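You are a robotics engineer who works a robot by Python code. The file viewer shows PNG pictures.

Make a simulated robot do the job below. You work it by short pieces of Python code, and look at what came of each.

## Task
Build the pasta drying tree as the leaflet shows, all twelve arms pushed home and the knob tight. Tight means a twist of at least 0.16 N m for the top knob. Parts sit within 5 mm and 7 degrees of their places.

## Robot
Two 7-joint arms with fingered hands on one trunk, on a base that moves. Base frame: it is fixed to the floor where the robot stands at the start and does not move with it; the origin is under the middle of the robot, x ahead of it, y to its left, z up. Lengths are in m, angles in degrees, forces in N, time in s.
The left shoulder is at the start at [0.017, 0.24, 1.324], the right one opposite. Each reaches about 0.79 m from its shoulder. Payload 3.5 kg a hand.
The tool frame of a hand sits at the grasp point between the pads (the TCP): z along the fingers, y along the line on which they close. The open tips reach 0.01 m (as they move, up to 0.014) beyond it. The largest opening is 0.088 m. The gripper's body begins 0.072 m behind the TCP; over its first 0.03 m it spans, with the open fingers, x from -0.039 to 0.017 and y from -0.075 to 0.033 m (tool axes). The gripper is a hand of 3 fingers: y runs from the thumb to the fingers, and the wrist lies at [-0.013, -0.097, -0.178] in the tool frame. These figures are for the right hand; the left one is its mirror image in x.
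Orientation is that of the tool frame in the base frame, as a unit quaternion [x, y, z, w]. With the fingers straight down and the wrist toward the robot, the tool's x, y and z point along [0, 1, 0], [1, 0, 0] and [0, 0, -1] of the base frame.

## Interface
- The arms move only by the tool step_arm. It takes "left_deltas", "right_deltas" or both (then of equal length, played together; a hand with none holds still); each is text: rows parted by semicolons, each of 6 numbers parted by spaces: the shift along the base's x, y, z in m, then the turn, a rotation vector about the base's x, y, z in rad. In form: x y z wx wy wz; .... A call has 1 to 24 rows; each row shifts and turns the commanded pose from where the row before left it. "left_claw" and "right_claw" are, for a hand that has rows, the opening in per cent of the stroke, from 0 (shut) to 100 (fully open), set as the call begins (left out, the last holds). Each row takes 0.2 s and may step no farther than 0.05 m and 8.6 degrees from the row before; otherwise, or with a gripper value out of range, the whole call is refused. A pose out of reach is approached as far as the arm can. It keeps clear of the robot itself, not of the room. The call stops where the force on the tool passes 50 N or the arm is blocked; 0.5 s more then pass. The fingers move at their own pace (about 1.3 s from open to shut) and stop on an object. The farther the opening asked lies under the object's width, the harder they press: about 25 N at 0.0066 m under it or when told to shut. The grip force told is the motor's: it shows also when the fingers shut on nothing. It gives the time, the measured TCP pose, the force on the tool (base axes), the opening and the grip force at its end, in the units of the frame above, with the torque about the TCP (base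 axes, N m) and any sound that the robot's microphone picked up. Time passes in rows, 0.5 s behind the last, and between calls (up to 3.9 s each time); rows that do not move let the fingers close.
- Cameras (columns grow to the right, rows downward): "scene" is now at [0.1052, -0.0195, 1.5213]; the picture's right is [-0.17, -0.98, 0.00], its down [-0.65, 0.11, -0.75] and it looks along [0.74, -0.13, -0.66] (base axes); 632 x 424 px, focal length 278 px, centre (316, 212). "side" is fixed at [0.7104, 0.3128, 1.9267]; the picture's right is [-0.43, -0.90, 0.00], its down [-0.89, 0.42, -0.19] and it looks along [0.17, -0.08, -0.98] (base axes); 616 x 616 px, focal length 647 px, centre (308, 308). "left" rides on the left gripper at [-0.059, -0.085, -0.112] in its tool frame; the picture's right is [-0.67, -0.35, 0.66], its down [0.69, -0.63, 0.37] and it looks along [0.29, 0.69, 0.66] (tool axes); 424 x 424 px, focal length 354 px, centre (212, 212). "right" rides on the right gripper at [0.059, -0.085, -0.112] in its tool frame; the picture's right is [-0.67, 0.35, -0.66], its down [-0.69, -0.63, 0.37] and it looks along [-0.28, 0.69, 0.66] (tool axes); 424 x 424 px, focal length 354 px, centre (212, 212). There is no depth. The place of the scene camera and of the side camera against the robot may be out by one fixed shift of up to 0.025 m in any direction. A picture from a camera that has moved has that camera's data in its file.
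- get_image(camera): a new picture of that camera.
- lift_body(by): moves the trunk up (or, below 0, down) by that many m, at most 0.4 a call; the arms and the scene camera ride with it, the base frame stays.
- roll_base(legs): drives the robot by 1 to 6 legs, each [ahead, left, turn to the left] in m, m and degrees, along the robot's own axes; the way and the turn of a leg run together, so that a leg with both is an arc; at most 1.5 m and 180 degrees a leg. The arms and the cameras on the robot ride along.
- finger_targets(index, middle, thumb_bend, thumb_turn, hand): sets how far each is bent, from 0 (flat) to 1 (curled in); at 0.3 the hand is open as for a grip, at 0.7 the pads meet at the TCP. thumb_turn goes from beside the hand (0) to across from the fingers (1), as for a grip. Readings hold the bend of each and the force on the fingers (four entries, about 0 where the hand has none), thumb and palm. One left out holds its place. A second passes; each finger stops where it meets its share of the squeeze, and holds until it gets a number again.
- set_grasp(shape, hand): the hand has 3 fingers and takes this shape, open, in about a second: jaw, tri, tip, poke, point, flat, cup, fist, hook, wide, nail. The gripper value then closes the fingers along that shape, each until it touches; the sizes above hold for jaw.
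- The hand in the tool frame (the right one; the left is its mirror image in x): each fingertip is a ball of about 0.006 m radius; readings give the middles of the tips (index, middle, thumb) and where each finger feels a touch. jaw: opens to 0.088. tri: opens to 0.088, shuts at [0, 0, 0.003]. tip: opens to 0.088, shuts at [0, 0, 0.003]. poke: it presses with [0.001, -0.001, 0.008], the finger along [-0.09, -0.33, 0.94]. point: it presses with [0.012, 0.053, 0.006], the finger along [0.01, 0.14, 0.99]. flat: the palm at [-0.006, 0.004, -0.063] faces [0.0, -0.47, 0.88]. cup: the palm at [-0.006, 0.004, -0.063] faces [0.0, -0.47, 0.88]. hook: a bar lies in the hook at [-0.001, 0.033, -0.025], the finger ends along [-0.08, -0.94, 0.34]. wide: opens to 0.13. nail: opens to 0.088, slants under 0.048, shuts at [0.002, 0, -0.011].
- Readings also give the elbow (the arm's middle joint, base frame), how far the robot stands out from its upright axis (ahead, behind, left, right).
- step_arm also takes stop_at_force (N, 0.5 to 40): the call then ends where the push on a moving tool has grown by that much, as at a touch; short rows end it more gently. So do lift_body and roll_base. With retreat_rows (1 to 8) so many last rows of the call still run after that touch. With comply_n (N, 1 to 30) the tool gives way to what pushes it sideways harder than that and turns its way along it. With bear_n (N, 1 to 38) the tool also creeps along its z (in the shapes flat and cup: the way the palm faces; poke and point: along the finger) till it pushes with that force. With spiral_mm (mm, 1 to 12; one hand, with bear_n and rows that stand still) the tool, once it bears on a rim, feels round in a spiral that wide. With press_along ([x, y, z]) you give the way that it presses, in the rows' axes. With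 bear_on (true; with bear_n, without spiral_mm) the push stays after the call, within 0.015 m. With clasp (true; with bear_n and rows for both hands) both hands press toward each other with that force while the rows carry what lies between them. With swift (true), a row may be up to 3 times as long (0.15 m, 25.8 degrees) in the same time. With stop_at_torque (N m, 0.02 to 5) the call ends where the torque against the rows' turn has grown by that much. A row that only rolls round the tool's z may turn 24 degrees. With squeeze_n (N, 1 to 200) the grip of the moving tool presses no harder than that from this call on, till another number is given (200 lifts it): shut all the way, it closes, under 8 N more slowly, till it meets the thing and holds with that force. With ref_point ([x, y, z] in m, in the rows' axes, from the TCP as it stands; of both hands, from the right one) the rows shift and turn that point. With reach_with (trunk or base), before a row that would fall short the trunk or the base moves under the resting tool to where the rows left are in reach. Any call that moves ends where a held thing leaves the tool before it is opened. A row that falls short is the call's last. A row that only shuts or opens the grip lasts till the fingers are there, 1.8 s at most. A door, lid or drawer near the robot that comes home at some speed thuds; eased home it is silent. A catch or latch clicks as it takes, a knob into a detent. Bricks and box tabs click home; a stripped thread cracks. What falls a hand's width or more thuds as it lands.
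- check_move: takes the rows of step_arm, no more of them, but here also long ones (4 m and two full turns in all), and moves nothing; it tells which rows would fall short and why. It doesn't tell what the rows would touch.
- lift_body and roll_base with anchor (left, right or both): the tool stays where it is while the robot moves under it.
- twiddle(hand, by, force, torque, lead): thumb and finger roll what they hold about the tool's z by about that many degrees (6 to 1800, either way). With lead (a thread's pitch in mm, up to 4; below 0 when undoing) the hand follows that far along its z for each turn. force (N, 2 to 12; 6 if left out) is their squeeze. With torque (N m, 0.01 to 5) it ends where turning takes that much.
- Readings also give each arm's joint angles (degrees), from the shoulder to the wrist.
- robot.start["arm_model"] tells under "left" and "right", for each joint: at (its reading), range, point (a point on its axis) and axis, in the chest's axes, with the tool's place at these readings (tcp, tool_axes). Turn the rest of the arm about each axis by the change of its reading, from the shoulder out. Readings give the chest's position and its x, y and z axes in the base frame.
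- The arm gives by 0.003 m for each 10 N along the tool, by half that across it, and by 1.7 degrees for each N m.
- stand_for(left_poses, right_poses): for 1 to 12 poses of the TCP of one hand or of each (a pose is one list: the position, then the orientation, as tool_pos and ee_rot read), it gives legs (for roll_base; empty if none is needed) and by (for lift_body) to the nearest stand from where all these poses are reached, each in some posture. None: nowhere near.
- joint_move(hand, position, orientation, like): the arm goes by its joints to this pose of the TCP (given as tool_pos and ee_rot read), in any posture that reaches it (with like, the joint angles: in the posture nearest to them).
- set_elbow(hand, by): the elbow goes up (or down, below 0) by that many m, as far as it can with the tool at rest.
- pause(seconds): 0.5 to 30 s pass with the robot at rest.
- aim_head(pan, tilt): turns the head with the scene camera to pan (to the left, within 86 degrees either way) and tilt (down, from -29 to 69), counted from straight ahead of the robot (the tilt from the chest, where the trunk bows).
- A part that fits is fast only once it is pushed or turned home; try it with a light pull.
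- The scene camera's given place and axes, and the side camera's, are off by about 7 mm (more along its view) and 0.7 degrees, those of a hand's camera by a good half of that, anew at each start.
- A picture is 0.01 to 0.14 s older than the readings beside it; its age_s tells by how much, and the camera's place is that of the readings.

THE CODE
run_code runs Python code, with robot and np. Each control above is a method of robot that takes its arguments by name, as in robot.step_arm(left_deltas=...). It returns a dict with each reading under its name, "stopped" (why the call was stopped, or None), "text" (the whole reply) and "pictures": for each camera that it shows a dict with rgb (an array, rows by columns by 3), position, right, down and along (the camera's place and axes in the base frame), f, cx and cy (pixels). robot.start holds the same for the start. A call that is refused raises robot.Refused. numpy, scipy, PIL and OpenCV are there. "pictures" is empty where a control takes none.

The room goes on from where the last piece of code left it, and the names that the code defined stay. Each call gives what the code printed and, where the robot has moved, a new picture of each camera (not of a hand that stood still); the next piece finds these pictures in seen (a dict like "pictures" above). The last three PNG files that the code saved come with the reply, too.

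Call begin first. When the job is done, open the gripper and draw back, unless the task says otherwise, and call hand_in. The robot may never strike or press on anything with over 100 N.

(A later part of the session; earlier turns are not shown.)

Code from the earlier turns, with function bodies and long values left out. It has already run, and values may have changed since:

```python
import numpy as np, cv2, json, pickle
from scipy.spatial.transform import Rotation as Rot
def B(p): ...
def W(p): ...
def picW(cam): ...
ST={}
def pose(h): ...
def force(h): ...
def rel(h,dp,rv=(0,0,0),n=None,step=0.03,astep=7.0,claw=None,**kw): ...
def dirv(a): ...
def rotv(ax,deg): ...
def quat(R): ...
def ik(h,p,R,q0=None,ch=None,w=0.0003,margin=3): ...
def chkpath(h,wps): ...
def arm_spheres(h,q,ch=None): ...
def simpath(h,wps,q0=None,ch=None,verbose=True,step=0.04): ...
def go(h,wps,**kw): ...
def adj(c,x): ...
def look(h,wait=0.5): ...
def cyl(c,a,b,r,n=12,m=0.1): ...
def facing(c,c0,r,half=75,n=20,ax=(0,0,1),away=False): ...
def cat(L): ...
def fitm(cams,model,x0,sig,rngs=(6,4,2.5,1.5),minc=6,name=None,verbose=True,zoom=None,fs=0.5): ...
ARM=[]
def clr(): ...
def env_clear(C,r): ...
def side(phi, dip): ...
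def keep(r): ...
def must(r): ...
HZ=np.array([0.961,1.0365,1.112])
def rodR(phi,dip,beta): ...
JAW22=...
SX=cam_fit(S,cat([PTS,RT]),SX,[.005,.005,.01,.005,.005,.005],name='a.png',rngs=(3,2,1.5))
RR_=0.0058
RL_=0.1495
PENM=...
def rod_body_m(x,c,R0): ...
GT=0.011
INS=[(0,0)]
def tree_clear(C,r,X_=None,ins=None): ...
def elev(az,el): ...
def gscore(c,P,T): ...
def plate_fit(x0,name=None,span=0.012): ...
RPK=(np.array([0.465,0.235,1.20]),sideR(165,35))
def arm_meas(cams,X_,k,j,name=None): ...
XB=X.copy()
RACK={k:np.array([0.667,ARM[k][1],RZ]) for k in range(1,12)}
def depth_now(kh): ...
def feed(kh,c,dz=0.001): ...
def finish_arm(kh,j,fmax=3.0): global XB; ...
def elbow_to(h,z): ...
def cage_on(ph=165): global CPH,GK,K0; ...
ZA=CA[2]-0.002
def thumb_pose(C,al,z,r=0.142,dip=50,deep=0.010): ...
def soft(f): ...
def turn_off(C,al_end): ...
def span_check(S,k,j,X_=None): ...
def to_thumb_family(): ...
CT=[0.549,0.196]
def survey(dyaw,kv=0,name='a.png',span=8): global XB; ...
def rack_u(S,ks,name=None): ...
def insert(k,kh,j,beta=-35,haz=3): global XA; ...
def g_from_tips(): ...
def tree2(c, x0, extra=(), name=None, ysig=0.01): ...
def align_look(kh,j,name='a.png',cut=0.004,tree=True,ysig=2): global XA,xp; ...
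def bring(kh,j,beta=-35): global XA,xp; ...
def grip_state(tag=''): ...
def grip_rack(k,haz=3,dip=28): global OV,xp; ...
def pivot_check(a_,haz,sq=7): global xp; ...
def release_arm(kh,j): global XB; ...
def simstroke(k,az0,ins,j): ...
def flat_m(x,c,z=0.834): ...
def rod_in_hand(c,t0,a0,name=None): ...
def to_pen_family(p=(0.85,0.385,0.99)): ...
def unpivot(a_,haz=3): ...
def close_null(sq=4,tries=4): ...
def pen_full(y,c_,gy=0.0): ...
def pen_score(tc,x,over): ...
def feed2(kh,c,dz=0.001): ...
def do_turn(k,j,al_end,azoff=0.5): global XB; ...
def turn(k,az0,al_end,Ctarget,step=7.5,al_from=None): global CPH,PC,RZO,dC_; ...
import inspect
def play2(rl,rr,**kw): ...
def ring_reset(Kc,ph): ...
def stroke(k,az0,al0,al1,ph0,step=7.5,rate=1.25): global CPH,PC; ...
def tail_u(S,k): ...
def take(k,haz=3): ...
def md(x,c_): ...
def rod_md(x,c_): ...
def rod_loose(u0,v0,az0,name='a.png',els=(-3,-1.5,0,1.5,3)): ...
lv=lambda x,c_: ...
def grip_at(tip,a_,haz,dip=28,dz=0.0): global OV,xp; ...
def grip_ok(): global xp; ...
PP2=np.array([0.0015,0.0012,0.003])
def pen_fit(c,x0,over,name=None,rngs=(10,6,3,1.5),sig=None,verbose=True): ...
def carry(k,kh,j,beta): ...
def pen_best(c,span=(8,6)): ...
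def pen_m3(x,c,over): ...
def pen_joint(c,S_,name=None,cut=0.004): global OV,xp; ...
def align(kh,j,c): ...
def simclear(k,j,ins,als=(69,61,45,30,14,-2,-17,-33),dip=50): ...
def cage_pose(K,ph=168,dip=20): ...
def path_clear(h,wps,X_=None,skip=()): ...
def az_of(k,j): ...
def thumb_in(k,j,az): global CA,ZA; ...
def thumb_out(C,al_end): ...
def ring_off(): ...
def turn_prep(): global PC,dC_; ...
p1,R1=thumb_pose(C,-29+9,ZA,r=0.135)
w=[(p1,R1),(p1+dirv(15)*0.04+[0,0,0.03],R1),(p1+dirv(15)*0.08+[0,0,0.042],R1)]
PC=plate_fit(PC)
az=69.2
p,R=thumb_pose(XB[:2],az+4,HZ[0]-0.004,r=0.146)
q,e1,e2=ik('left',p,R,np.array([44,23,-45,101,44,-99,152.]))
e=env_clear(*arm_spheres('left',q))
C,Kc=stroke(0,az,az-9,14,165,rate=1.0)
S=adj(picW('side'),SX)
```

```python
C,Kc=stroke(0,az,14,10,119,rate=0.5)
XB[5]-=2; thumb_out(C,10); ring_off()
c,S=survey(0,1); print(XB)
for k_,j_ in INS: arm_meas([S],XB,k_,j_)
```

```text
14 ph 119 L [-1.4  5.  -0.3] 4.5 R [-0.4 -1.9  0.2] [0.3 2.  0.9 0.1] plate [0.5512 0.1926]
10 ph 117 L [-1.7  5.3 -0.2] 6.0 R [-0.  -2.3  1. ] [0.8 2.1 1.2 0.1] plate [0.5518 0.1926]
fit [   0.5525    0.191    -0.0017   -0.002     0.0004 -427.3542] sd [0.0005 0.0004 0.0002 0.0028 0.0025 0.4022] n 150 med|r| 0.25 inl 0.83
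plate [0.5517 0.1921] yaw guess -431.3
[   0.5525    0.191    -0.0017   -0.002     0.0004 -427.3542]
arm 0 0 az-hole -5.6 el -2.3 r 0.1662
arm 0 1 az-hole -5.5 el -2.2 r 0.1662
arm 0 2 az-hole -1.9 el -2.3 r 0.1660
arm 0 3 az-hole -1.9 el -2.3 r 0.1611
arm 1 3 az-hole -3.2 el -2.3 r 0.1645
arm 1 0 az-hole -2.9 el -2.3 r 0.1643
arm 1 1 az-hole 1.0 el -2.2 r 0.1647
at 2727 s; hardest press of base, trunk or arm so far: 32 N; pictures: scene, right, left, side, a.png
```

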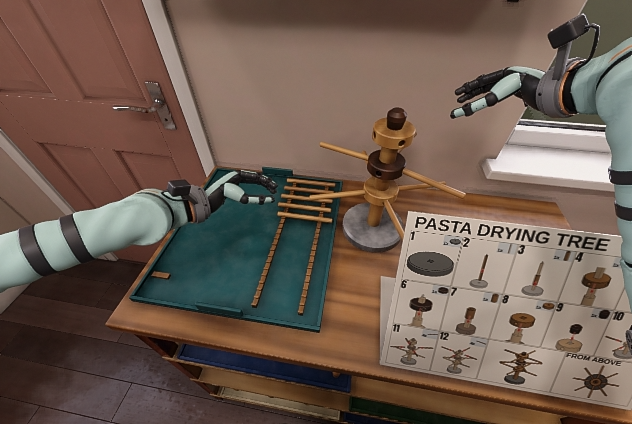

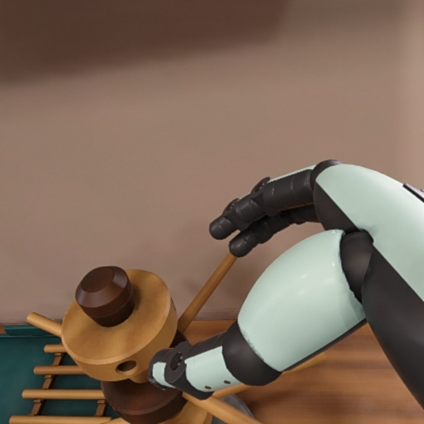

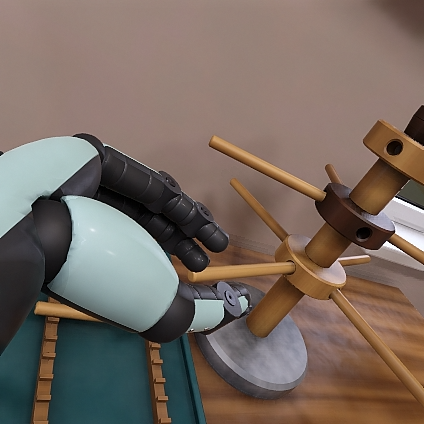

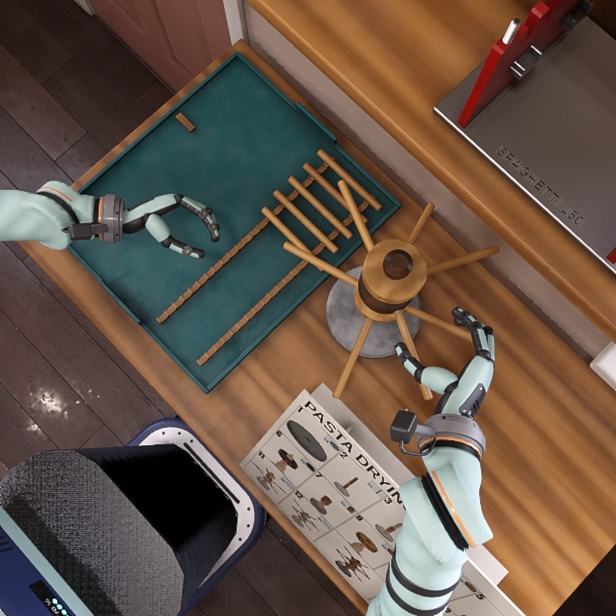

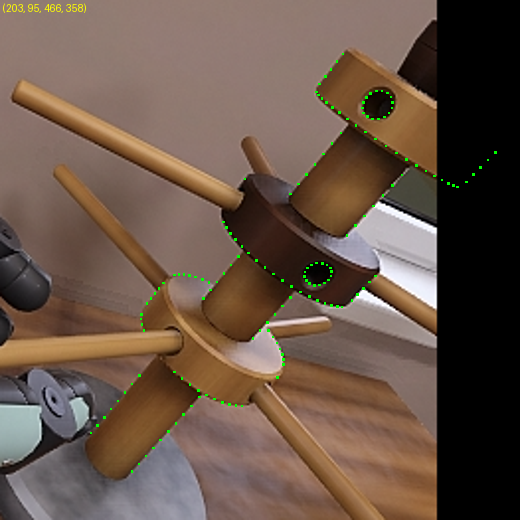

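```python
XB[5]=-428.5
print([ (k,v) for k,v in ST.items() if 'chest' in k or 'trunk' in k])
def gpose(k,haz=3,dip=28):
    a_=dirv(0.55); RP=side(haz,dip); gp=RACK[k]+a_*(RL_-GT+0.0005); return gp-RP@PP2,RP
for k in sorted(RACK):
  for haz in (3,12):
    p,R=gpose(k,haz); q,e1,e2=ik('left',p,R,np.array([34,35,-26,51,134,-46,-5.]))
    sf=robot.stand_for(left_poses=[list(map(float,B(p)))+quat(R)])
    print(k,haz,q.round(),round(e1,4),{kk:v for kk,v in sf.items() if kk in('legs','by')} if isinstance(sf,dict) else sf)
```

```text
[('trunk travel left (down, up)', [-0.297, 0.157]), ('chest position', [0.6771, 0.7548, 1.2222]), ('chest axes', [[0.3207, -0.9446, -0.0696], [0.9469, 0.3216, -0.0006], [0.023, -0.0657, 0.9976]]), ('hardest press of base, trunk or arm so far', '32 N')]
7 3 [ 45.  29. -23.  29. 138. -56. -12.] 0.0 {'legs': [], 'by': -0.2}
7 12 [ 37.  33. -27.  48. 130. -36.  -5.] 0.0 {'legs': [], 'by': -0.2}
8 3 [ 55.  24. -25.  11. 142. -54. -20.] 0.0053 {'legs': [], 'by': -0.2}
8 12 [ 50.  25. -22.  21. 137. -47. -16.] 0.0001 {'legs': [], 'by': -0.2}
9 3 [ 57.  23. -26.  11. 137. -43. -21.] 0.0141 {'legs': [[0.0, 0.075, 0.0]], 'by': -0.2}
9 12 [ 57.  22. -25.  11. 140. -40. -22.] 0.0081 {'legs': [], 'by': -0.2}
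10 3 [ 59.  21. -28.  11. 133. -32. -21.] 0.0264 {'legs': [[0.0, 0.075, 0.0]], 'by': -0.2}
10 12 [ 59.  20. -27.  11. 135. -28. -22.] 0.0207 {'legs': [[0.0, 0.075, 0.0]], 'by': -0.2}
11 3 [ 61.  20. -31.  11. 129. -22. -20.] 0.0444 {'legs': [[-0.075, 0.3, 0.0], [0.0, 0.0, -60.0]], 'by': -0.2}
11 12 [ 61.  19. -31.  11. 130. -17. -19.] 0.0396 {'legs': [[-0.075, 0.225, 0.0], [0.0, 0.0, -60.0]], 'by': -0.2}
at 2727 s; hardest press of base, trunk or arm so far: 32 N; pictures: scene, side
```

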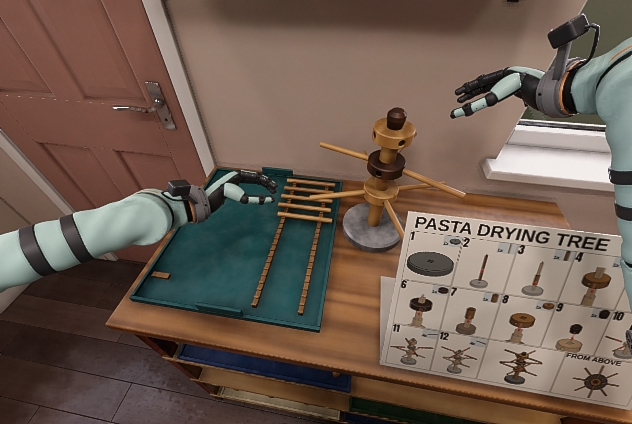

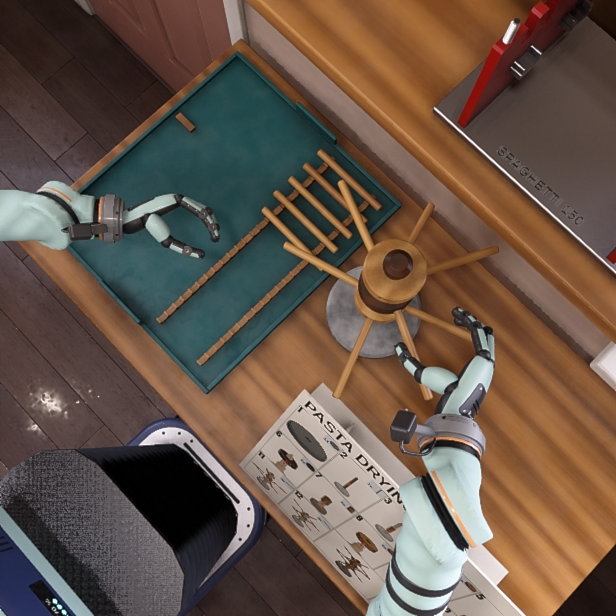

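```python
PX=np.array([0.002,0.0,0.0035])
def xpose(u,v,dip=65,beta=20,z=0.8437):
    R=rodR(0.55,dip,beta); return np.array([u,v,z])-R@PX,R
print(W(ST['chest position']))
for beta in (15,25):
  for k in sorted(RACK):
    p,R=xpose(0.745,RACK[k][1]+0.0007,65,beta); q,e1,e2=ik('left',p,R,np.array([45,35,-40,70,60,-50,90.])); C,r=arm_spheres('left',q)
    C2,r2=arm_spheres('left',ik('left',p+[0,0,0.025],R,q)[0])
    low=(C[:,2]-r).min()
    print(beta,k,q.round(),round(e1,4),round(e2,1),'tree %.3f %.3f'%(tree_clear(C,r)[0].min(),tree_clear(C2,r2)[0].min()),'lowest %.3f'%low,env_clear(C,r)['wall'], 'wrist',(p+R@[0.013,-0.097,-0.178]).round(3))
```

```text
[0.5811 0.8361 1.2222]
15 7 [ 44.  38. -51.  71.  40. -26.  64.] 0.0 0.0 tree 0.051 0.049 lowest 0.833 0.177 wrist [0.83  0.339 0.973]
15 8 [ 53.  36. -59.  58.  50. -18.  56.] 0.0 0.1 tree 0.020 0.026 lowest 0.833 0.141 wrist [0.83  0.303 0.973]
15 9 [ 55.  25. -43.  39.  76. -21.  15.] 0.0001 0.2 tree 0.002 0.011 lowest 0.833 0.106 wrist [0.83  0.268 0.973]
15 10 [ 64.  13. -26.  12.  92. -19. -23.] 0.0082 4.2 tree 0.001 0.017 lowest 0.835 0.079 wrist [0.83  0.232 0.973]
15 11 [ 66.  14. -52.  12.  95.  -7.  -7.] 0.0322 11.3 tree 0.003 0.016 lowest 0.842 0.066 wrist [0.83  0.195 0.973]
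25 7 [ 36.  34. -41.  72.  20. -19.  64.] 0.0 0.0 tree 0.058 0.052 lowest 0.825 0.181 wrist [0.83  0.359 0.948]
25 8 [ 44.  32. -47.  60.  25. -12.  61.] 0.0 0.0 tree 0.038 0.034 lowest 0.825 0.146 wrist [0.83  0.324 0.948]
25 9 [ 55.  29. -60.  43.  31.  -2.  61.] 0.0 0.1 tree 0.014 0.008 lowest 0.825 0.111 wrist [0.83  0.289 0.948]
25 10 [ 66.  16. -83.  12.  26.  14.  81.] 0.0049 2.3 tree 0.005 0.005 lowest 0.827 0.08 wrist [0.83  0.253 0.948]
25 11 [ 66.  14. -64.  11.  29.   5.  63.] 0.03 8.9 tree 0.000 0.005 lowest 0.837 0.067 wrist [0.83  0.216 0.948]
at 2727 s; hardest press of base, trunk or arm so far: 32 N; pictures: none, as the robot has not moved
```

```python
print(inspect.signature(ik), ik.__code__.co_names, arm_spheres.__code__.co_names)
def lowsim(p,R,q0,dz):
    q,e1,e2=ik('left',p+[0,0,dz],R,q0); C,r=arm_spheres('left',q); C=C-[0,0,dz]; return q,e1,e2,C,r
for dip,beta,u in ((50,10,0.762),(55,15,0.762),(50,20,0.762)):
  for k in sorted(RACK):
    p,R=xpose(u,RACK[k][1]+0.0007,dip,beta); q,e1,e2,C,r=lowsim(p,R,np.array([45,35,-40,70,60,-50,90.]),0.14)
    da=tree_clear(C,r)[0]; i=da.argmin(); lo=(C[:,2]-r).argmin()
    print(dip,beta,k,q.round(),round(e1,4),round(e2,1),'tree %.3f (r %.3f) lifted %.3f'%(da.min(),r[i],tree_clear(C+[0,0,0.025],r)[0].min()),'lowest %.3f'%(C[:,2]-r).min(),C[lo].round(3),r[lo])
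```

```text
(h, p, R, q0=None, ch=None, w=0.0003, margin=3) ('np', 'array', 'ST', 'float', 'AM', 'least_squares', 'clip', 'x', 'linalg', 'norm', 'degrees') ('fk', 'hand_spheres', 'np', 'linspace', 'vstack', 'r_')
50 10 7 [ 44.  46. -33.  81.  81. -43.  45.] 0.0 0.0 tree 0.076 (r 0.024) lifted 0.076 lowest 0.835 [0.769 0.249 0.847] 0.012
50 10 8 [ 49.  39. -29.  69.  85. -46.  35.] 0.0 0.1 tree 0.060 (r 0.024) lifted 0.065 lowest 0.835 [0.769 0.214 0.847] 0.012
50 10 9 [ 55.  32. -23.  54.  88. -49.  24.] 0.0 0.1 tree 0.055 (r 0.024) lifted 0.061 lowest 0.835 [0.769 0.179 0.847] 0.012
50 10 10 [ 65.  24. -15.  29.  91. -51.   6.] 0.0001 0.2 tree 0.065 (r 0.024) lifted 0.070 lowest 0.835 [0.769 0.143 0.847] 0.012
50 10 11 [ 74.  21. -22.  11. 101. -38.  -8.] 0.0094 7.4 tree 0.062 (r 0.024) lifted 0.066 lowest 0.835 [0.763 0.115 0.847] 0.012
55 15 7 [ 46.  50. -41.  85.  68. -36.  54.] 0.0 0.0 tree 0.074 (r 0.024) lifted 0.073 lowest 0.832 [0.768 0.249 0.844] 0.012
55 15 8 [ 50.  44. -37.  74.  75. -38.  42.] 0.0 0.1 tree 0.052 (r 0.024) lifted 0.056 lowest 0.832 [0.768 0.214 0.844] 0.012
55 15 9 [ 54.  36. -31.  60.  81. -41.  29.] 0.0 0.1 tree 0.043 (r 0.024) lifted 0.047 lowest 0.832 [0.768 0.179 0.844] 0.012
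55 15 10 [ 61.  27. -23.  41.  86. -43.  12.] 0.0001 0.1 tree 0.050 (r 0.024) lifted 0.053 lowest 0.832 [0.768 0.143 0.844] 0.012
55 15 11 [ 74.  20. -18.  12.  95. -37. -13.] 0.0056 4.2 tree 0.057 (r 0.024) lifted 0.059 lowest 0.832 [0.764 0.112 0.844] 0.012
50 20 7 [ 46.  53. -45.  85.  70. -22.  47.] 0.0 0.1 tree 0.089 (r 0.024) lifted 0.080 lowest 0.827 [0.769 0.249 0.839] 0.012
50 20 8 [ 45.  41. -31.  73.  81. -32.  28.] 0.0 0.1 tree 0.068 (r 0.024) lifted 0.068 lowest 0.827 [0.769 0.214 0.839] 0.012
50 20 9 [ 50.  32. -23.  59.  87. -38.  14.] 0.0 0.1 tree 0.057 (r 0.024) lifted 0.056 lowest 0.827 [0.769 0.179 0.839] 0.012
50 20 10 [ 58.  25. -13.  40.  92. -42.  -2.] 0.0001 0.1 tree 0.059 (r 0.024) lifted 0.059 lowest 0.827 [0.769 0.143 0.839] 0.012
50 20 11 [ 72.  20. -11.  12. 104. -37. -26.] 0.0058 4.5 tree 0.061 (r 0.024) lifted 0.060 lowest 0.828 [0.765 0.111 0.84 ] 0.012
at 2727 s; hardest press of base, trunk or arm so far: 32 N; pictures: none, as the robot has not moved
```

```python
RBK=(np.array([0.33,0.47,1.40]),RPK[1])
print(chkpath('right',[RBK]))
simpath('right',[(RPK[0]+[-0.03,0.08,0.09],RPK[1]),RBK])
q,e1,e2=ik('right',*RBK); C,r=arm_spheres('right',q)
for sh_ in ([0,0,-0.18],[0,-0.08,-0.18],[0,-0.08,-0.22]): print(env_clear(C+sh_,r))
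print(ST['right_joint angles'],q.round())
```

```text
every row is in reach
right fingertips at the last pose, as now bent (base frame): [[0.564, 0.293, 1.402], [0.555, 0.292, 1.391], [0.555, 0.367, 1.399]]
   [0.435 0.315 1.29 ] [  59.   44.   -3.  115.   94. -107.  119.] err 0.000 0.0 {'counter': 0.219, 'wall': 0.236, 'shelf': 0.101, 'leaf': 0.094, 'tray': 0.406, 'post': 0.1} elbow [0.18 0.54 1.14]
   [0.33 0.47 1.4 ] [  56.   77.   21.  120.  136. -114.  129.] err 0.000 0.0 {'counter': 0.282, 'wall': 0.319, 'shelf': 0.117, 'leaf': 0.142, 'tray': 0.489, 'post': 0.197} elbow [0.07 0.64 1.24]
{'counter': 0.215, 'wall': 0.443, 'shelf': 0.272, 'leaf': 0.136, 'tray': 0.427, 'post': 0.257}
{'counter': 0.191, 'wall': 0.363, 'shelf': 0.207, 'leaf': 0.123, 'tray': 0.388, 'post': 0.213}
{'counter': 0.152, 'wall': 0.363, 'shelf': 0.235, 'leaf': 0.088, 'tray': 0.372, 'post': 0.202}
[53.5, 30.2, -6.0, 101.9, 73.6, -94.0, 100.1] [  52.   81.   21.  119.  135. -107.  124.]
at 2727 s; hardest press of base, trunk or arm so far: 32 N; pictures: scene, side
```

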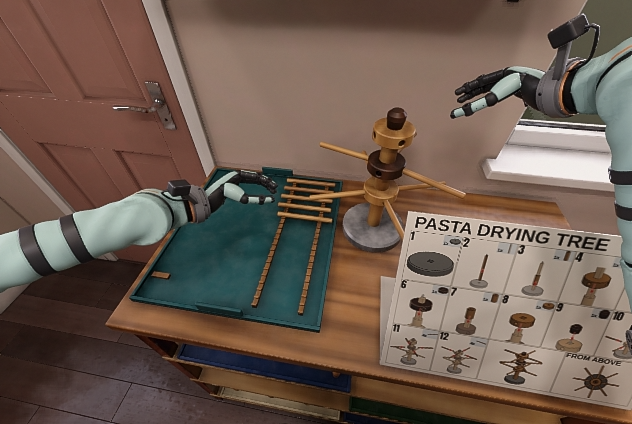

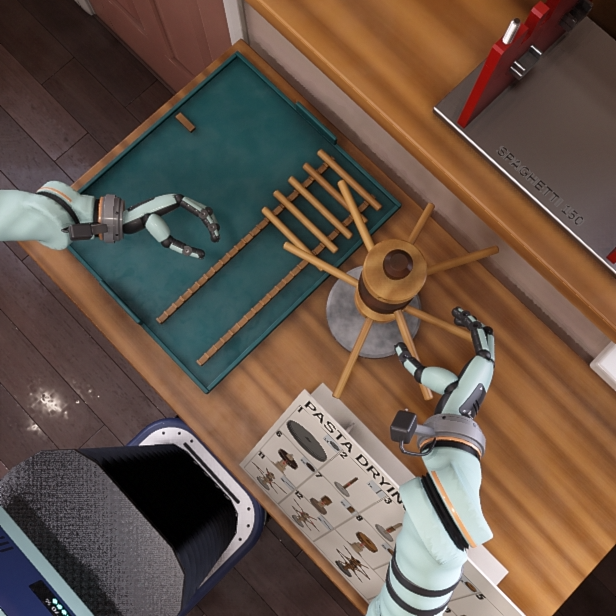

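```python
must(go('right',[(RPK[0]+[-0.03,0.08,0.09],RPK[1]),RBK],stop_at_force=4))
must(go('left',[(np.array([0.82,0.32,1.06]),side(8,25)),(np.array([0.84,0.28,1.15]),side(3,40))],stop_at_force=4))
CH0=np.array(ST['chest position'])
for i in range(2):
    must(keep(robot.lift_body(by=-0.09,stop_at_force=5))); print(W(ST['chest position']),np.array(ST['chest axes'])[2],pose('left')[0],pose('right')[0]); clr()
for k in sorted(RACK):
    p,R=xpose(0.762,RACK[k][1]+0.0007,55,12); q,e1,e2=ik('left',p,R,np.array([45,35,-40,70,60,-50,90.])); print(k,q.round(),round(e1,4))
for v in (0.4157,0.38,0.273):
    p,R=xpose(0.762,v,55,12); q,e1,e2=ik('left',p,R,np.array([45,35,-40,70,60,-50,90.])); print(v,q.round(),round(e1,4),env_clear(*arm_spheres('left',q)))
```

```text
[0.5805 0.809  1.132 ] [ 0.0517 -0.1523  0.987 ] [0.8425 0.2802 1.0587] [0.3315 0.4717 1.3116]
left {'counter': 0.226, 'wall': 0.251, 'shelf': 0.246, 'leaf': 0.313, 'tray': 0.192, 'post': 0.244} elbow [1.1  0.64 1.12]
right {'counter': 0.319, 'wall': 0.446, 'shelf': 0.238, 'leaf': 0.225, 'tray': 0.469, 'post': 0.299} elbow [0.05 0.72 1.19]
[0.5804 0.7685 1.0322] [ 0.0944 -0.2779  0.956 ] [0.8398 0.28   0.9688] [0.3309 0.4712 1.2204]
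left {'counter': 0.136, 'wall': 0.25, 'shelf': 0.319, 'leaf': 0.323, 'tray': 0.102, 'post': 0.245} elbow [1.11 0.64 1.05]
right {'counter': 0.21, 'wall': 0.445, 'shelf': 0.273, 'leaf': 0.14, 'tray': 0.401, 'post': 0.26} elbow [0.05 0.68 1.09]
7 [ 51.  62. -28. 107.  69. -52.  71.] 0.0
8 [ 56.  58. -30.  98.  73. -51.  64.] 0.0
9 [ 60.  53. -30.  88.  76. -51.  57.] 0.0
10 [ 65.  48. -29.  76.  79. -52.  48.] 0.0
11 [ 71.  41. -27.  62.  83. -52.  38.] 0.0
0.4157 [  7.  75.   0. 141.  76. -42.  69.] 0.0104 {'counter': 0.008, 'wall': 0.378, 'shelf': 0.485, 'leaf': 0.249, 'tray': -0.016, 'post': 0.194}
0.38 [ 16.  60.  -1. 141.  70. -65.  77.] 0.004 {'counter': 0.008, 'wall': 0.348, 'shelf': 0.473, 'leaf': 0.244, 'tray': -0.014, 'post': 0.18}
0.273 [ 39.  67. -22. 123.  64. -54.  82.] 0.0 {'counter': 0.008, 'wall': 0.246, 'shelf': 0.425, 'leaf': 0.235, 'tray': -0.012, 'post': 0.162}
at 2761 s; hardest press of base, trunk or arm so far: 32 N; pictures: scene, right, left, side
```

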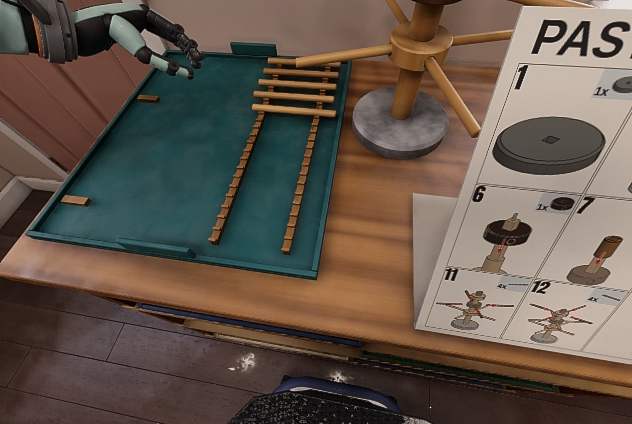

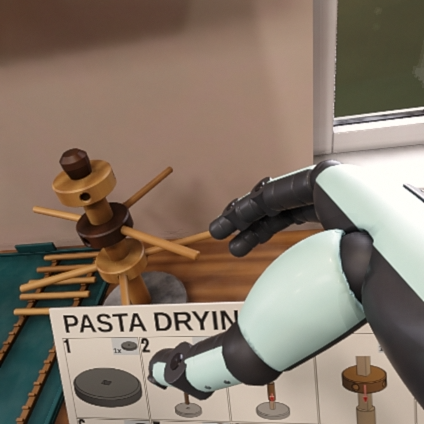

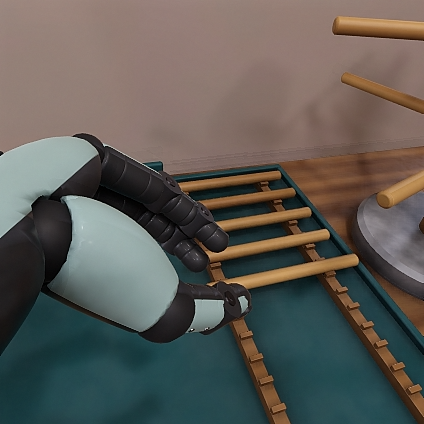

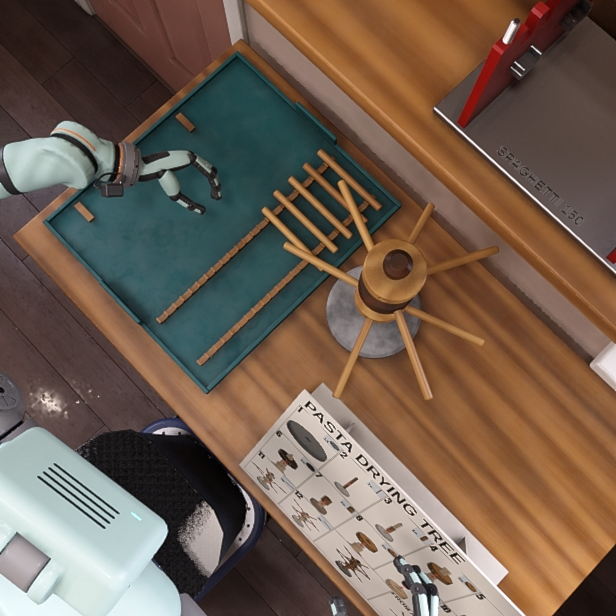

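```python
PX=np.array([0.002,0.0008,0.003]); A0_=dirv(0.55)
S=adj(picW('side'),SX); S['far']=True; S.pop('mask',None)
for k in sorted(RACK): o=tail_u(S,k); print(k,o,RACK[k])
def xgrab(k,dip=55,beta=5,off=0.095,claw=20):
    tip=RACK[k]; g=tip+A0_*off; R=rodR(0.55,dip,beta); p=g-R@PX
    wps=[(p+[0.03,0.01,0.05],R),(p+[0.008,0,0.02],R)]
    m=path_clear('left',wps+[(p,R)]); print('clear',m); assert m[0]>0.015
    must(go('left',wps,claw=claw,squeeze_n=200,stop_at_force=3))
    c=look('left'); c['mask']=JAW22; Rrod=rotv([0,0,1],0.55)
    x=fitm([c],lambda x,c: rod_body_m(x,c,Rrod),np.r_[tip,0,0,0],[.00005,.003,.00005,.001,.0005,.004],rngs=(6,4,2.5,1.5),verbose=False,name='a.png')
    g2=x[:3]+(Rot.from_rotvec(x[3:]).as_matrix()@Rrod)[:,0]*off; print('cam dv %.4f'%(g2[1]-g[1])); assert abs(g2[1]-g[1])<0.004; g[1]=0.4*g[1]+0.6*g2[1]
    r=rel('left',g-(c['tp']+c['tR']@PX),n=8,stop_at_force=1.8)
    if r['stopped']: print(ST['left_finger forces'],ST.get('left_touch'),pose('left')[0]-p); must(r)
    must(rel('left',[0,0,0],n=7,claw=0,squeeze_n=4)); f,_=grip_state('closed'); print(force('left').round(1))
    assert f[0]>0.5 and f[1]>0.5 and f[4]>2
    c=look('left',0); return c['tR'].T@(tip+[0,g[1]-(tip+A0_*off)[1],0]-c['tp']), c['tR'].T@A0_
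t_tool,a_tool=xgrab(7)
must(rel('left',[0.002,0,0.016],n=5)); grip_state('lifted')
```

```text
7 [0.6589 0.2015] [0.6677 0.2019 0.8437]
8 [0.667  0.1657] [0.6674 0.1666 0.8437]
9 [0.667  0.1302] [0.668  0.1315 0.8437]
10 [0.6674 0.0946] [0.6683 0.0957 0.8437]
11 [0.6679 0.0593] [0.6692 0.0587 0.8437]
clear (0.063, (2, np.float64(1.0), 0.024))
cam dv -0.0007
closed open 0.0088 f [3.4 1.1 3.1] g [-0.0001 -0.0006] tips [[-5.4, 8.9], [9.4, 8.8], [-0.2, -12.4]]
[-0.9 -1.2  0.7]
lifted open 0.0088 f [2.2 0.7 2.8] g [ 0.0002 -0.0007] tips [[-5.4, 8.5], [9.4, 8.8], [-0.2, -12.4]]
at 2774 s; hardest press of base, trunk or arm so far: 32 N; pictures: scene, left, side, a.png
```

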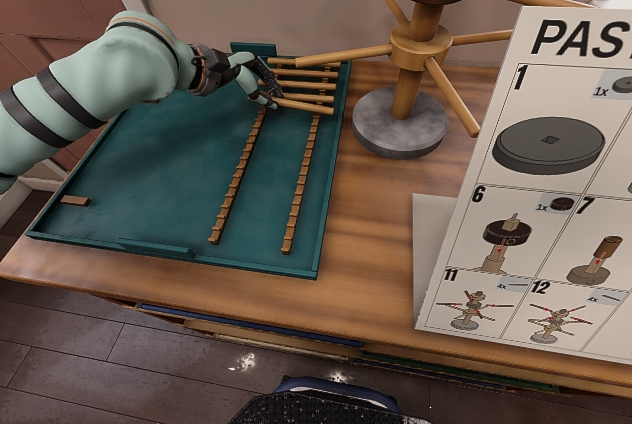

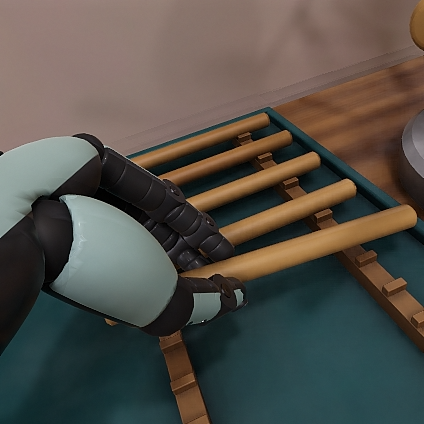

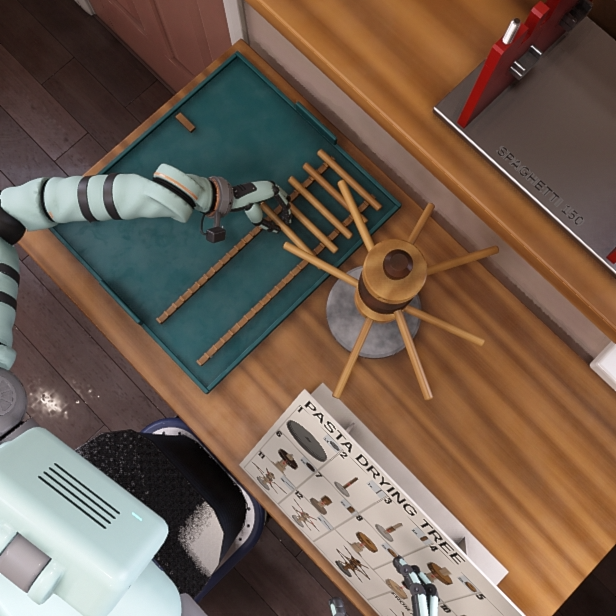

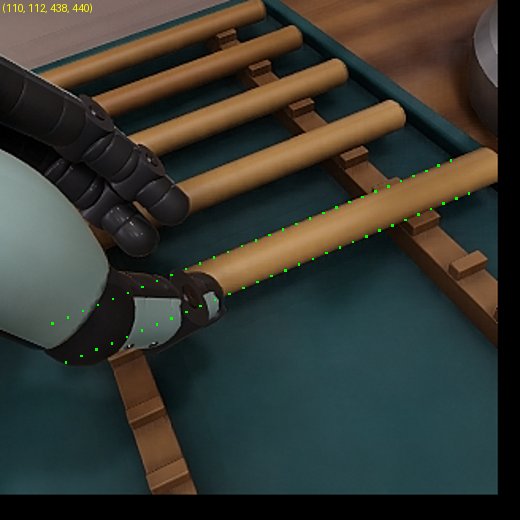

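```python
def xfit(off=0.095,name='a.png'):
    c=look('left'); c['mask']=PENM; g=c['tp']+c['tR']@np.array([0.002,0,0.003]); best=(-1,None)
    def md(x,c_):
        a0=elev(x[0],x[1]); gg=g+[0,0,x[2]]; t=gg-a0*(off+x[3])
        return cat([cyl(c_,gg-a0*0.012,t+a0*0.002,RR_,24,0.02),facing(c_,t+a0*0.0007,RR_-0.0004,60,10,-a0)])
    for az_ in np.arange(-6,7,1.):
        for el in np.arange(-4,12,1.):
          for dz in (-0.001,0.001):
            x=[az_,el,dz,0]; s=gscore(c,*md(x,c))
            if s>best[0]: best=(s,x)
    x=fitm([c],lambda y,c_: md(np.r_[y,0],c_),best[1][:3],[2,2,.001],rngs=(3,2,1.5),name=name,verbose=False)
    a0=elev(x[0],x[1]); gg=g+[0,0,x[2]]; print('az %.1f el %.1f dz %.4f'%tuple(x),'tip',(gg-a0*off).round(4)); return gg,a0
must(rel('left',[0,0,0],n=4,claw=0,squeeze_n=6)); grip_state()
gg,a0=xfit()
```

```text
open 0.0076 f [2.1 1.  2.9] g [ 0.0006 -0.0001] tips [[-5.6, 7.6], [9.4, 8.8], [-0.1, -11.0]]
az -2.6 el 8.0 dz -0.0001 tip [0.6697 0.2057 0.8465]
at 2775 s; hardest press of base, trunk or arm so far: 32 N; pictures: scene, side, a.png
```

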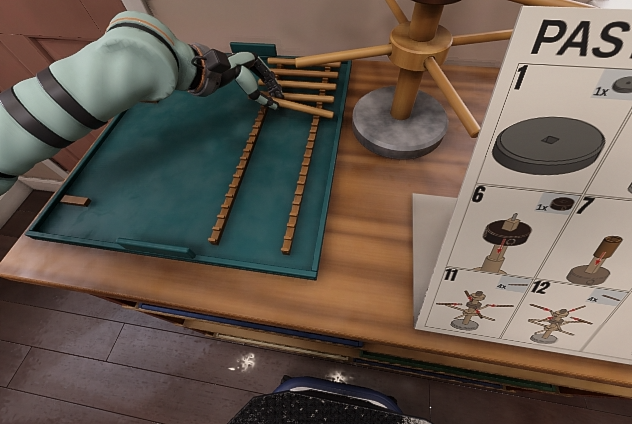

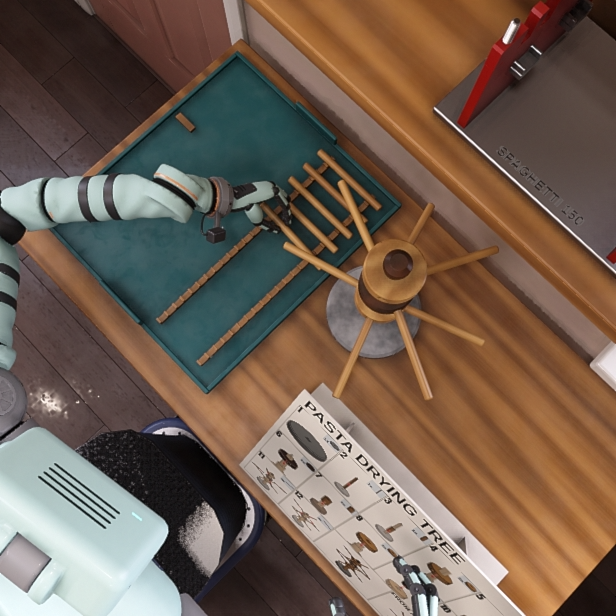

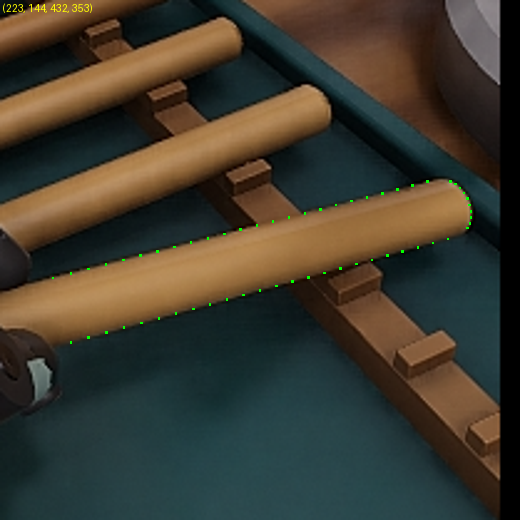

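```python
NV={k:ARM[k][1] for k in range(7)}; NV[5]=0.2727; NV[6]=0.2373; print(NV)
def xplace_over(gg,a0,kn,h,off=0.095,u_tip=0.672):
    tgt=np.array([u_tip,NV[kn]+0.0001,0.8437+h])+A0_*off
    return rel('left',tgt-gg,np.cross(a0,A0_),ref_point=gg-pose('left')[0],step=0.012,astep=3,stop_at_force=2)
must(rel('left',[0,0,0.004],np.cross(a0,A0_),ref_point=gg-pose('left')[0],n=4)); grip_state(); gg,a0=xfit()
must(xplace_over(gg,a0,6,0.016)); grip_state(); gg,a0=xfit()
```

```text
{0: np.float64(0.45124765203274053), 1: np.float64(0.4156636419409237), 2: np.float64(0.37978273125131323), 3: np.float64(0.34432050113839846), 4: np.float64(0.3087635222367593), 5: 0.2727, 6: 0.2373}
 open 0.008 f [2.2 1.5 3.6] g [ 0.0006 -0.0001] tips [[-5.1, 8.0], [9.4, 8.8], [-0.1, -11.0]]
az -0.1 el 11.5 dz 0.0004 tip [0.6709 0.2021 0.8451]
 open 0.008 f [2.1 1.4 3.4] g [0.0006 0.    ] tips [[-5.1, 8.0], [9.4, 8.8], [-0.8, -10.5]]
az 1.8 el 4.2 dz 0.0006 tip [0.6732 0.235  0.8533]
at 2779 s; hardest press of base, trunk or arm so far: 32 N; pictures: scene, left, side, a.png
```

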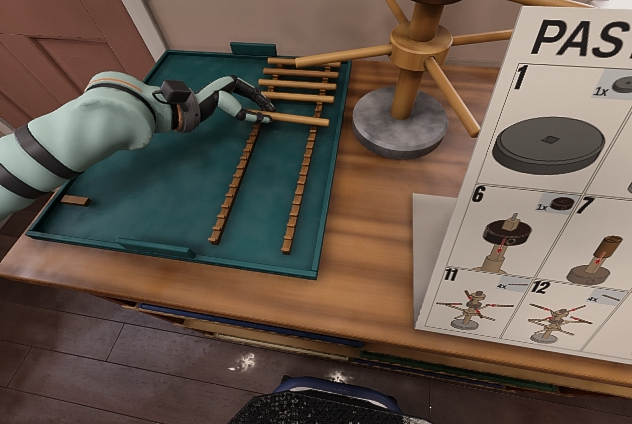

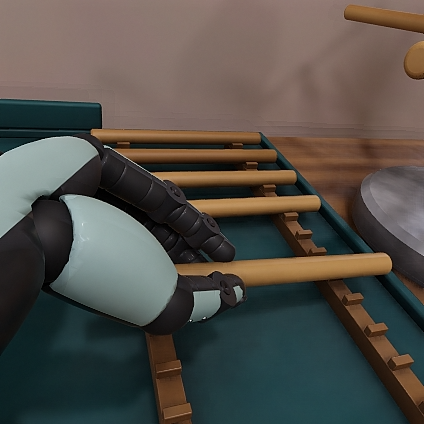

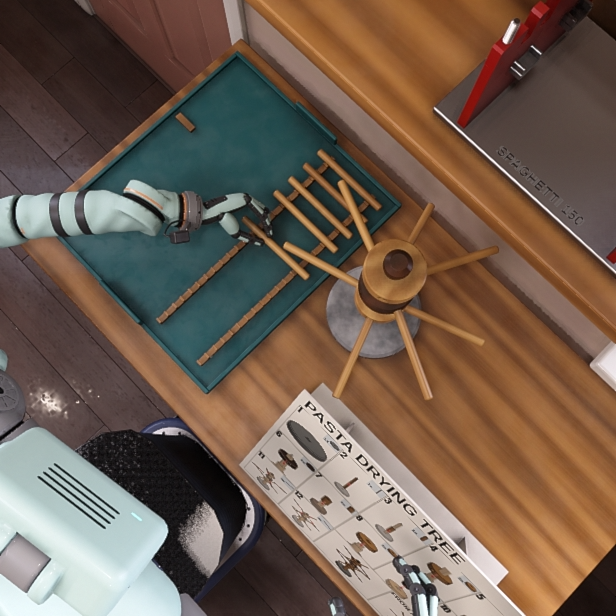

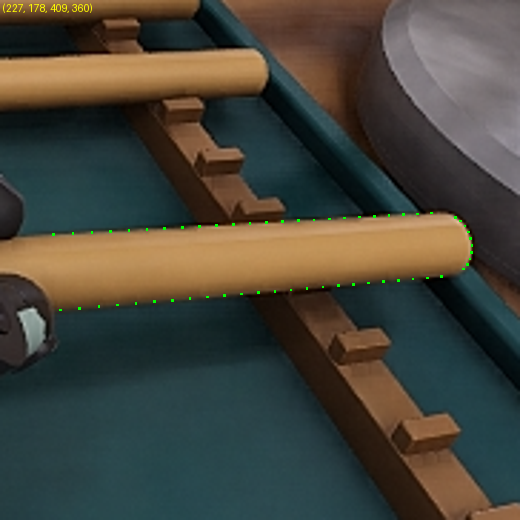

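```python
def xdown(gg,a0,kn,off=0.095,u_tip=0.672):
    tgt=np.array([u_tip,NV[kn]+0.0001,0])+A0_*off; az0=np.degrees(np.arctan2(a0[1],a0[0]))
    must(rel('left',[tgt[0]-gg[0],tgt[1]-gg[1],0],np.radians([0,0,0.55-az0]),ref_point=gg-pose('left')[0],n=3,stop_at_force=2))
    r=rel('left',[0,0,0.8437-gg[2]-0.001],n=10,stop_at_force=1.5); grip_state('down'); g_,a_=xfit(off)
    assert g_[2]<0.8465 and abs(a_[2])<0.05,'not seated'
    must(rel('left',[0,0,0],n=4,claw=20,squeeze_n=200))
    must(rel('left',[0.008,0,0.022],n=4,stop_at_force=2)); must(rel('left',[0.03,0.005,0.02],n=3,stop_at_force=2))
xdown(gg,a0,6); RACK.pop(7); RACK[6]=np.array([0.672,NV[6],0.8437])
```

```text
STOPPED: stopped in row 10 (left hand): the force on the tool changed by as much as was asked; the commanded pose now l
down open 0.0074 f [3.  2.8 3.8] g [0.0021 0.0001] tips [[-5.2, 6.7], [9.5, 10.1], [0.1, -10.6]]
az -0.4 el -1.7 dz -0.0005 tip [0.6714 0.2388 0.8472]
at 2788 s; hardest press of base, trunk or arm so far: 32 N; pictures: scene, left, side, a.png
```

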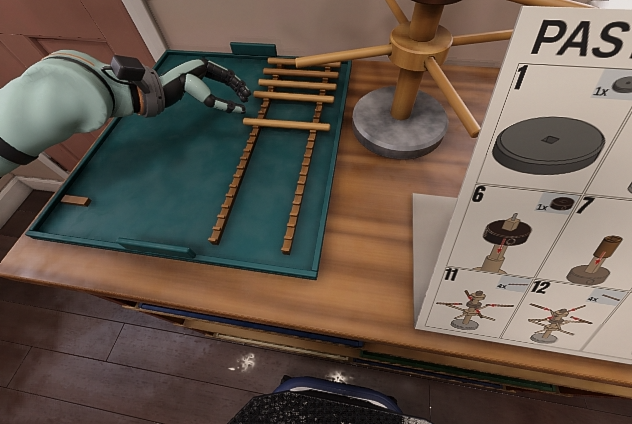

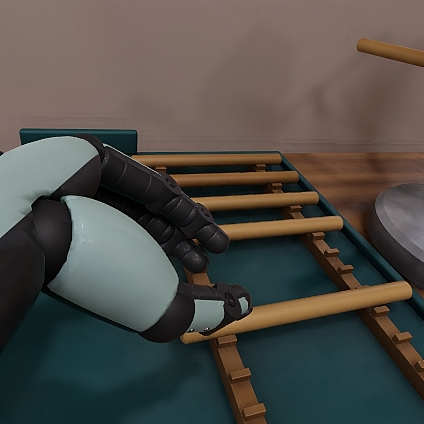

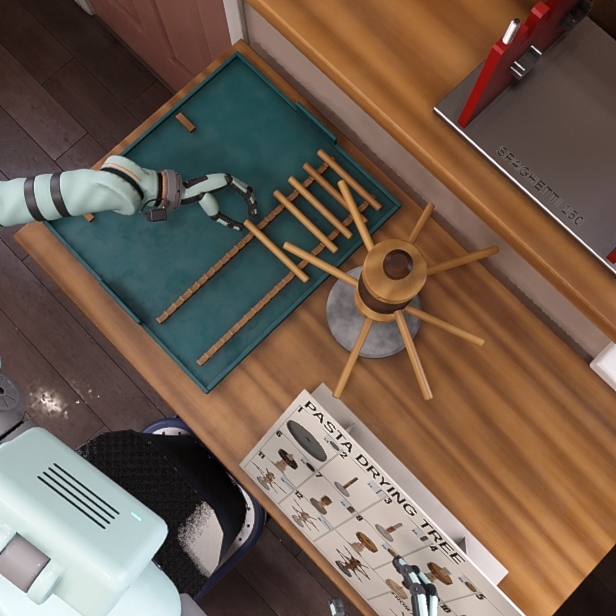

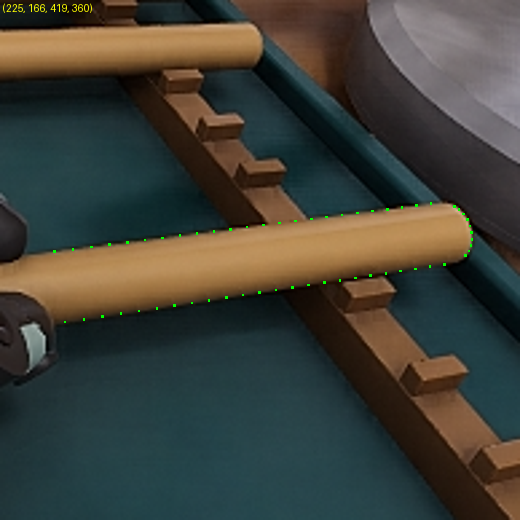

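```python
def xfer(k,kn,dip=50,beta=5,off=0.073,claw=20):
    xgrab(k,dip,beta,off,claw)
    must(rel('left',[0,0,0],n=4,claw=0,squeeze_n=6))
    must(rel('left',[0.003,0,0.018],n=5)); f,_=grip_state('lifted'); gg,a0=xfit(off); assert abs(a0[2])<0.09 and f[4]>2
    tgt=np.array([0.672,NV[kn]+0.0001,0.8437+0.019])+A0_*off; p,R=pose('left')
    R1=Rot.from_rotvec(np.cross(a0,A0_)).as_matrix()@R; p1=tgt-R1@(R.T@(gg-p))
    wps=[(p+[0.008,0.005,0.003],R1),(p1+[0.008,-0.005,0.001],R1),(p1,R1)]
    m=path_clear('left',wps); t=chkpath('left',wps+[(p1-[0,0,0.019],R1)]); print(m); assert m[0]>0.012 and 'every row' in t,t
    must(go('left',wps,step=0.012,stop_at_force=2.5)); grip_state('over'); gg,a0=xfit(off); assert abs(a0[2])<0.1
    xdown(gg,a0,kn,off); RACK.pop(k); RACK[kn]=np.array([0.672,NV[kn],0.8437])
xfer(8,5)
```

```text
clear (0.038, (2, np.float64(1.0), 0.024))
cam dv -0.0027
STOPPED: stopped in row 8 (left hand): the force on the tool changed by as much as was asked; the commanded pose now li
[0.1, 0.4, 0.0, 0.1, 0.0, 0.0] [None, [0.0121, 0.0324, -0.0032], None] [ 0.0013 -0.0021  0.0027]
Traceback (most recent call last):
  File "code382", line 11, in <module>
    xfer(8,5)
    ~~~~^^^^^
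  File "code382", line 2, in xfer
    xgrab(k,dip,beta,off,claw)
    ~~~~~^^^^^^^^^^^^^^^^^^^^^
  File "code378", line 13, in xgrab
    if r['stopped']: print(ST['left_finger forces'],ST.get('left_touch'),pose('left')[0]-p); must(r)
                                                                                             ~~~~^^^
  File "code130", line 2, in must
    assert r is not None and not r['stopped'], 'stopped or not run'
           ^^^^^^^^^^^^^^^^^^^^^^^^^^^^^^^^^^
AssertionError: stopped or not run
at 2796 s; hardest press of base, trunk or arm so far: 32 N; pictures: scene, left, side, a.png
```

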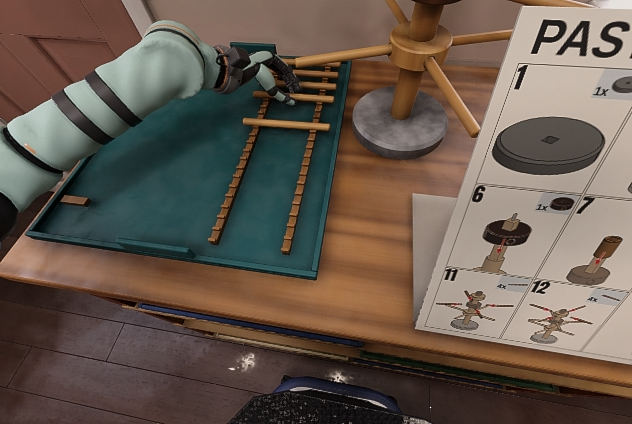

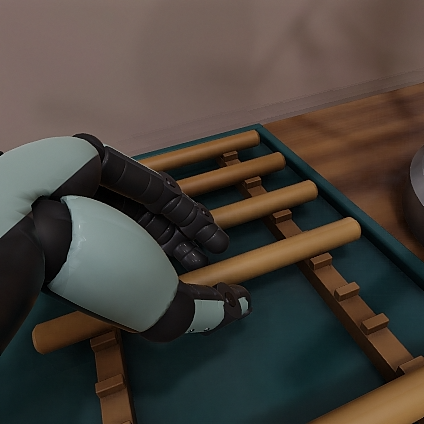

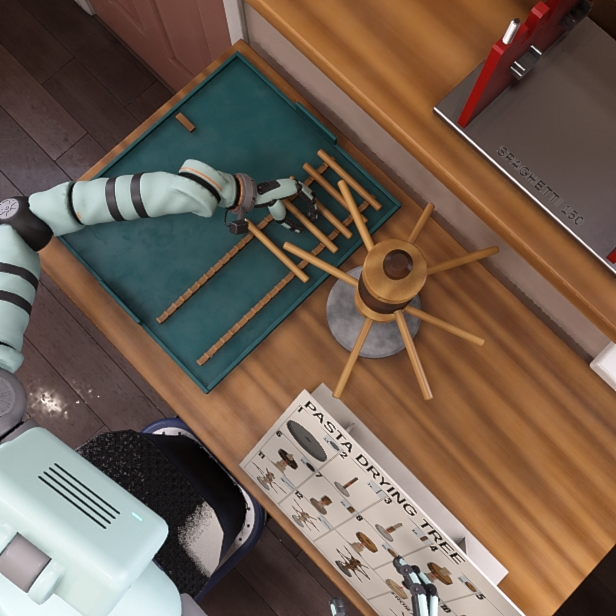

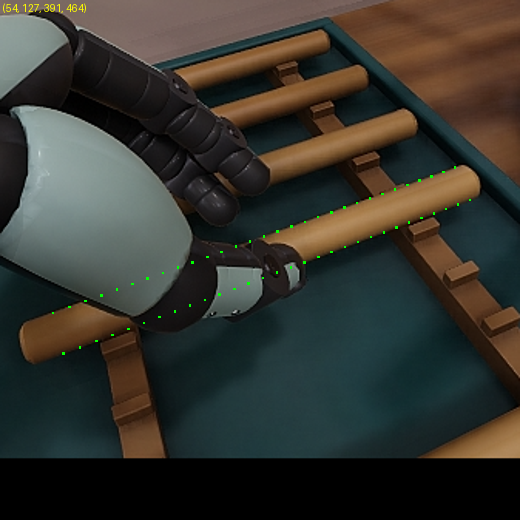

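```python
def xcarry(k,kn,off=0.073):
    must(rel('left',[0,0,0],n=4,claw=0,squeeze_n=6))
    must(rel('left',[0.003,0,0.018],n=5)); f,_=grip_state('lifted'); gg,a0=xfit(off); assert abs(a0[2])<0.09 and f[4]>2
    tgt=np.array([0.672,NV[kn]+0.0001,0.8437+0.019])+A0_*off; p,R=pose('left')
    R1=Rot.from_rotvec(np.cross(a0,A0_)).as_matrix()@R; p1=tgt-R1@(R.T@(gg-p))
    wps=[(p+[0.008,0.005,0.003],R1),(p1+[0.008,-0.005,0.001],R1),(p1,R1)]
    m=path_clear('left',wps); t=chkpath('left',wps+[(p1-[0,0,0.019],R1)]); print(m); assert m[0]>0.012 and 'every row' in t,t
    must(go('left',wps,step=0.012,stop_at_force=2.5)); grip_state('over'); gg,a0=xfit(off); assert abs(a0[2])<0.1
    xdown(gg,a0,kn,off); RACK.pop(k); RACK[kn]=np.array([0.672,NV[kn],0.8437])
must(rel('left',[0,0.001,0.0005],n=3,claw=16))
r=rel('left',[-0.001,0,-0.003],n=4,stop_at_force=1.8); print(ST['left_finger forces'])
must(rel('left',[0,0,0],n=7,claw=0,squeeze_n=4)); f,_=grip_state('closed'); assert f[0]>0.5 and f[1]>0.5
xcarry(8,5)
```

```text
[0.0, 0.0, 0.0, 0.0, 0.0, 0.0]
closed open 0.0071 f [3.1 1.4 4.2] g [0.0012 0.0006] tips [[-5.2, 8.9], [10.2, 10.1], [-0.4, -10.6]]
lifted open 0.0052 f [1.3 2.4 3.4] g [0.0022 0.001 ] tips [[-5.3, 6.4], [10.2, 10.1], [0.0, -9.0]]
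az 0.1 el 9.8 dz -0.0012 tip [0.6708 0.1677 0.8475]
Traceback (most recent call last):
  File "code383", line 13, in <module>
    xcarry(8,5)
    ~~~~~~^^^^^
  File "code383", line 3, in xcarry
    must(rel('left',[0.003,0,0.018],n=5)); f,_=grip_state('lifted'); gg,a0=xfit(off); assert abs(a0[2])<0.09 and f[4]>2
                                                                                             ^^^^^^^^^^^^^^^^^^^^^^^^^^
AssertionError
at 2803 s; hardest press of base, trunk or arm so far: 32 N; pictures: scene, left, side, a.png
```

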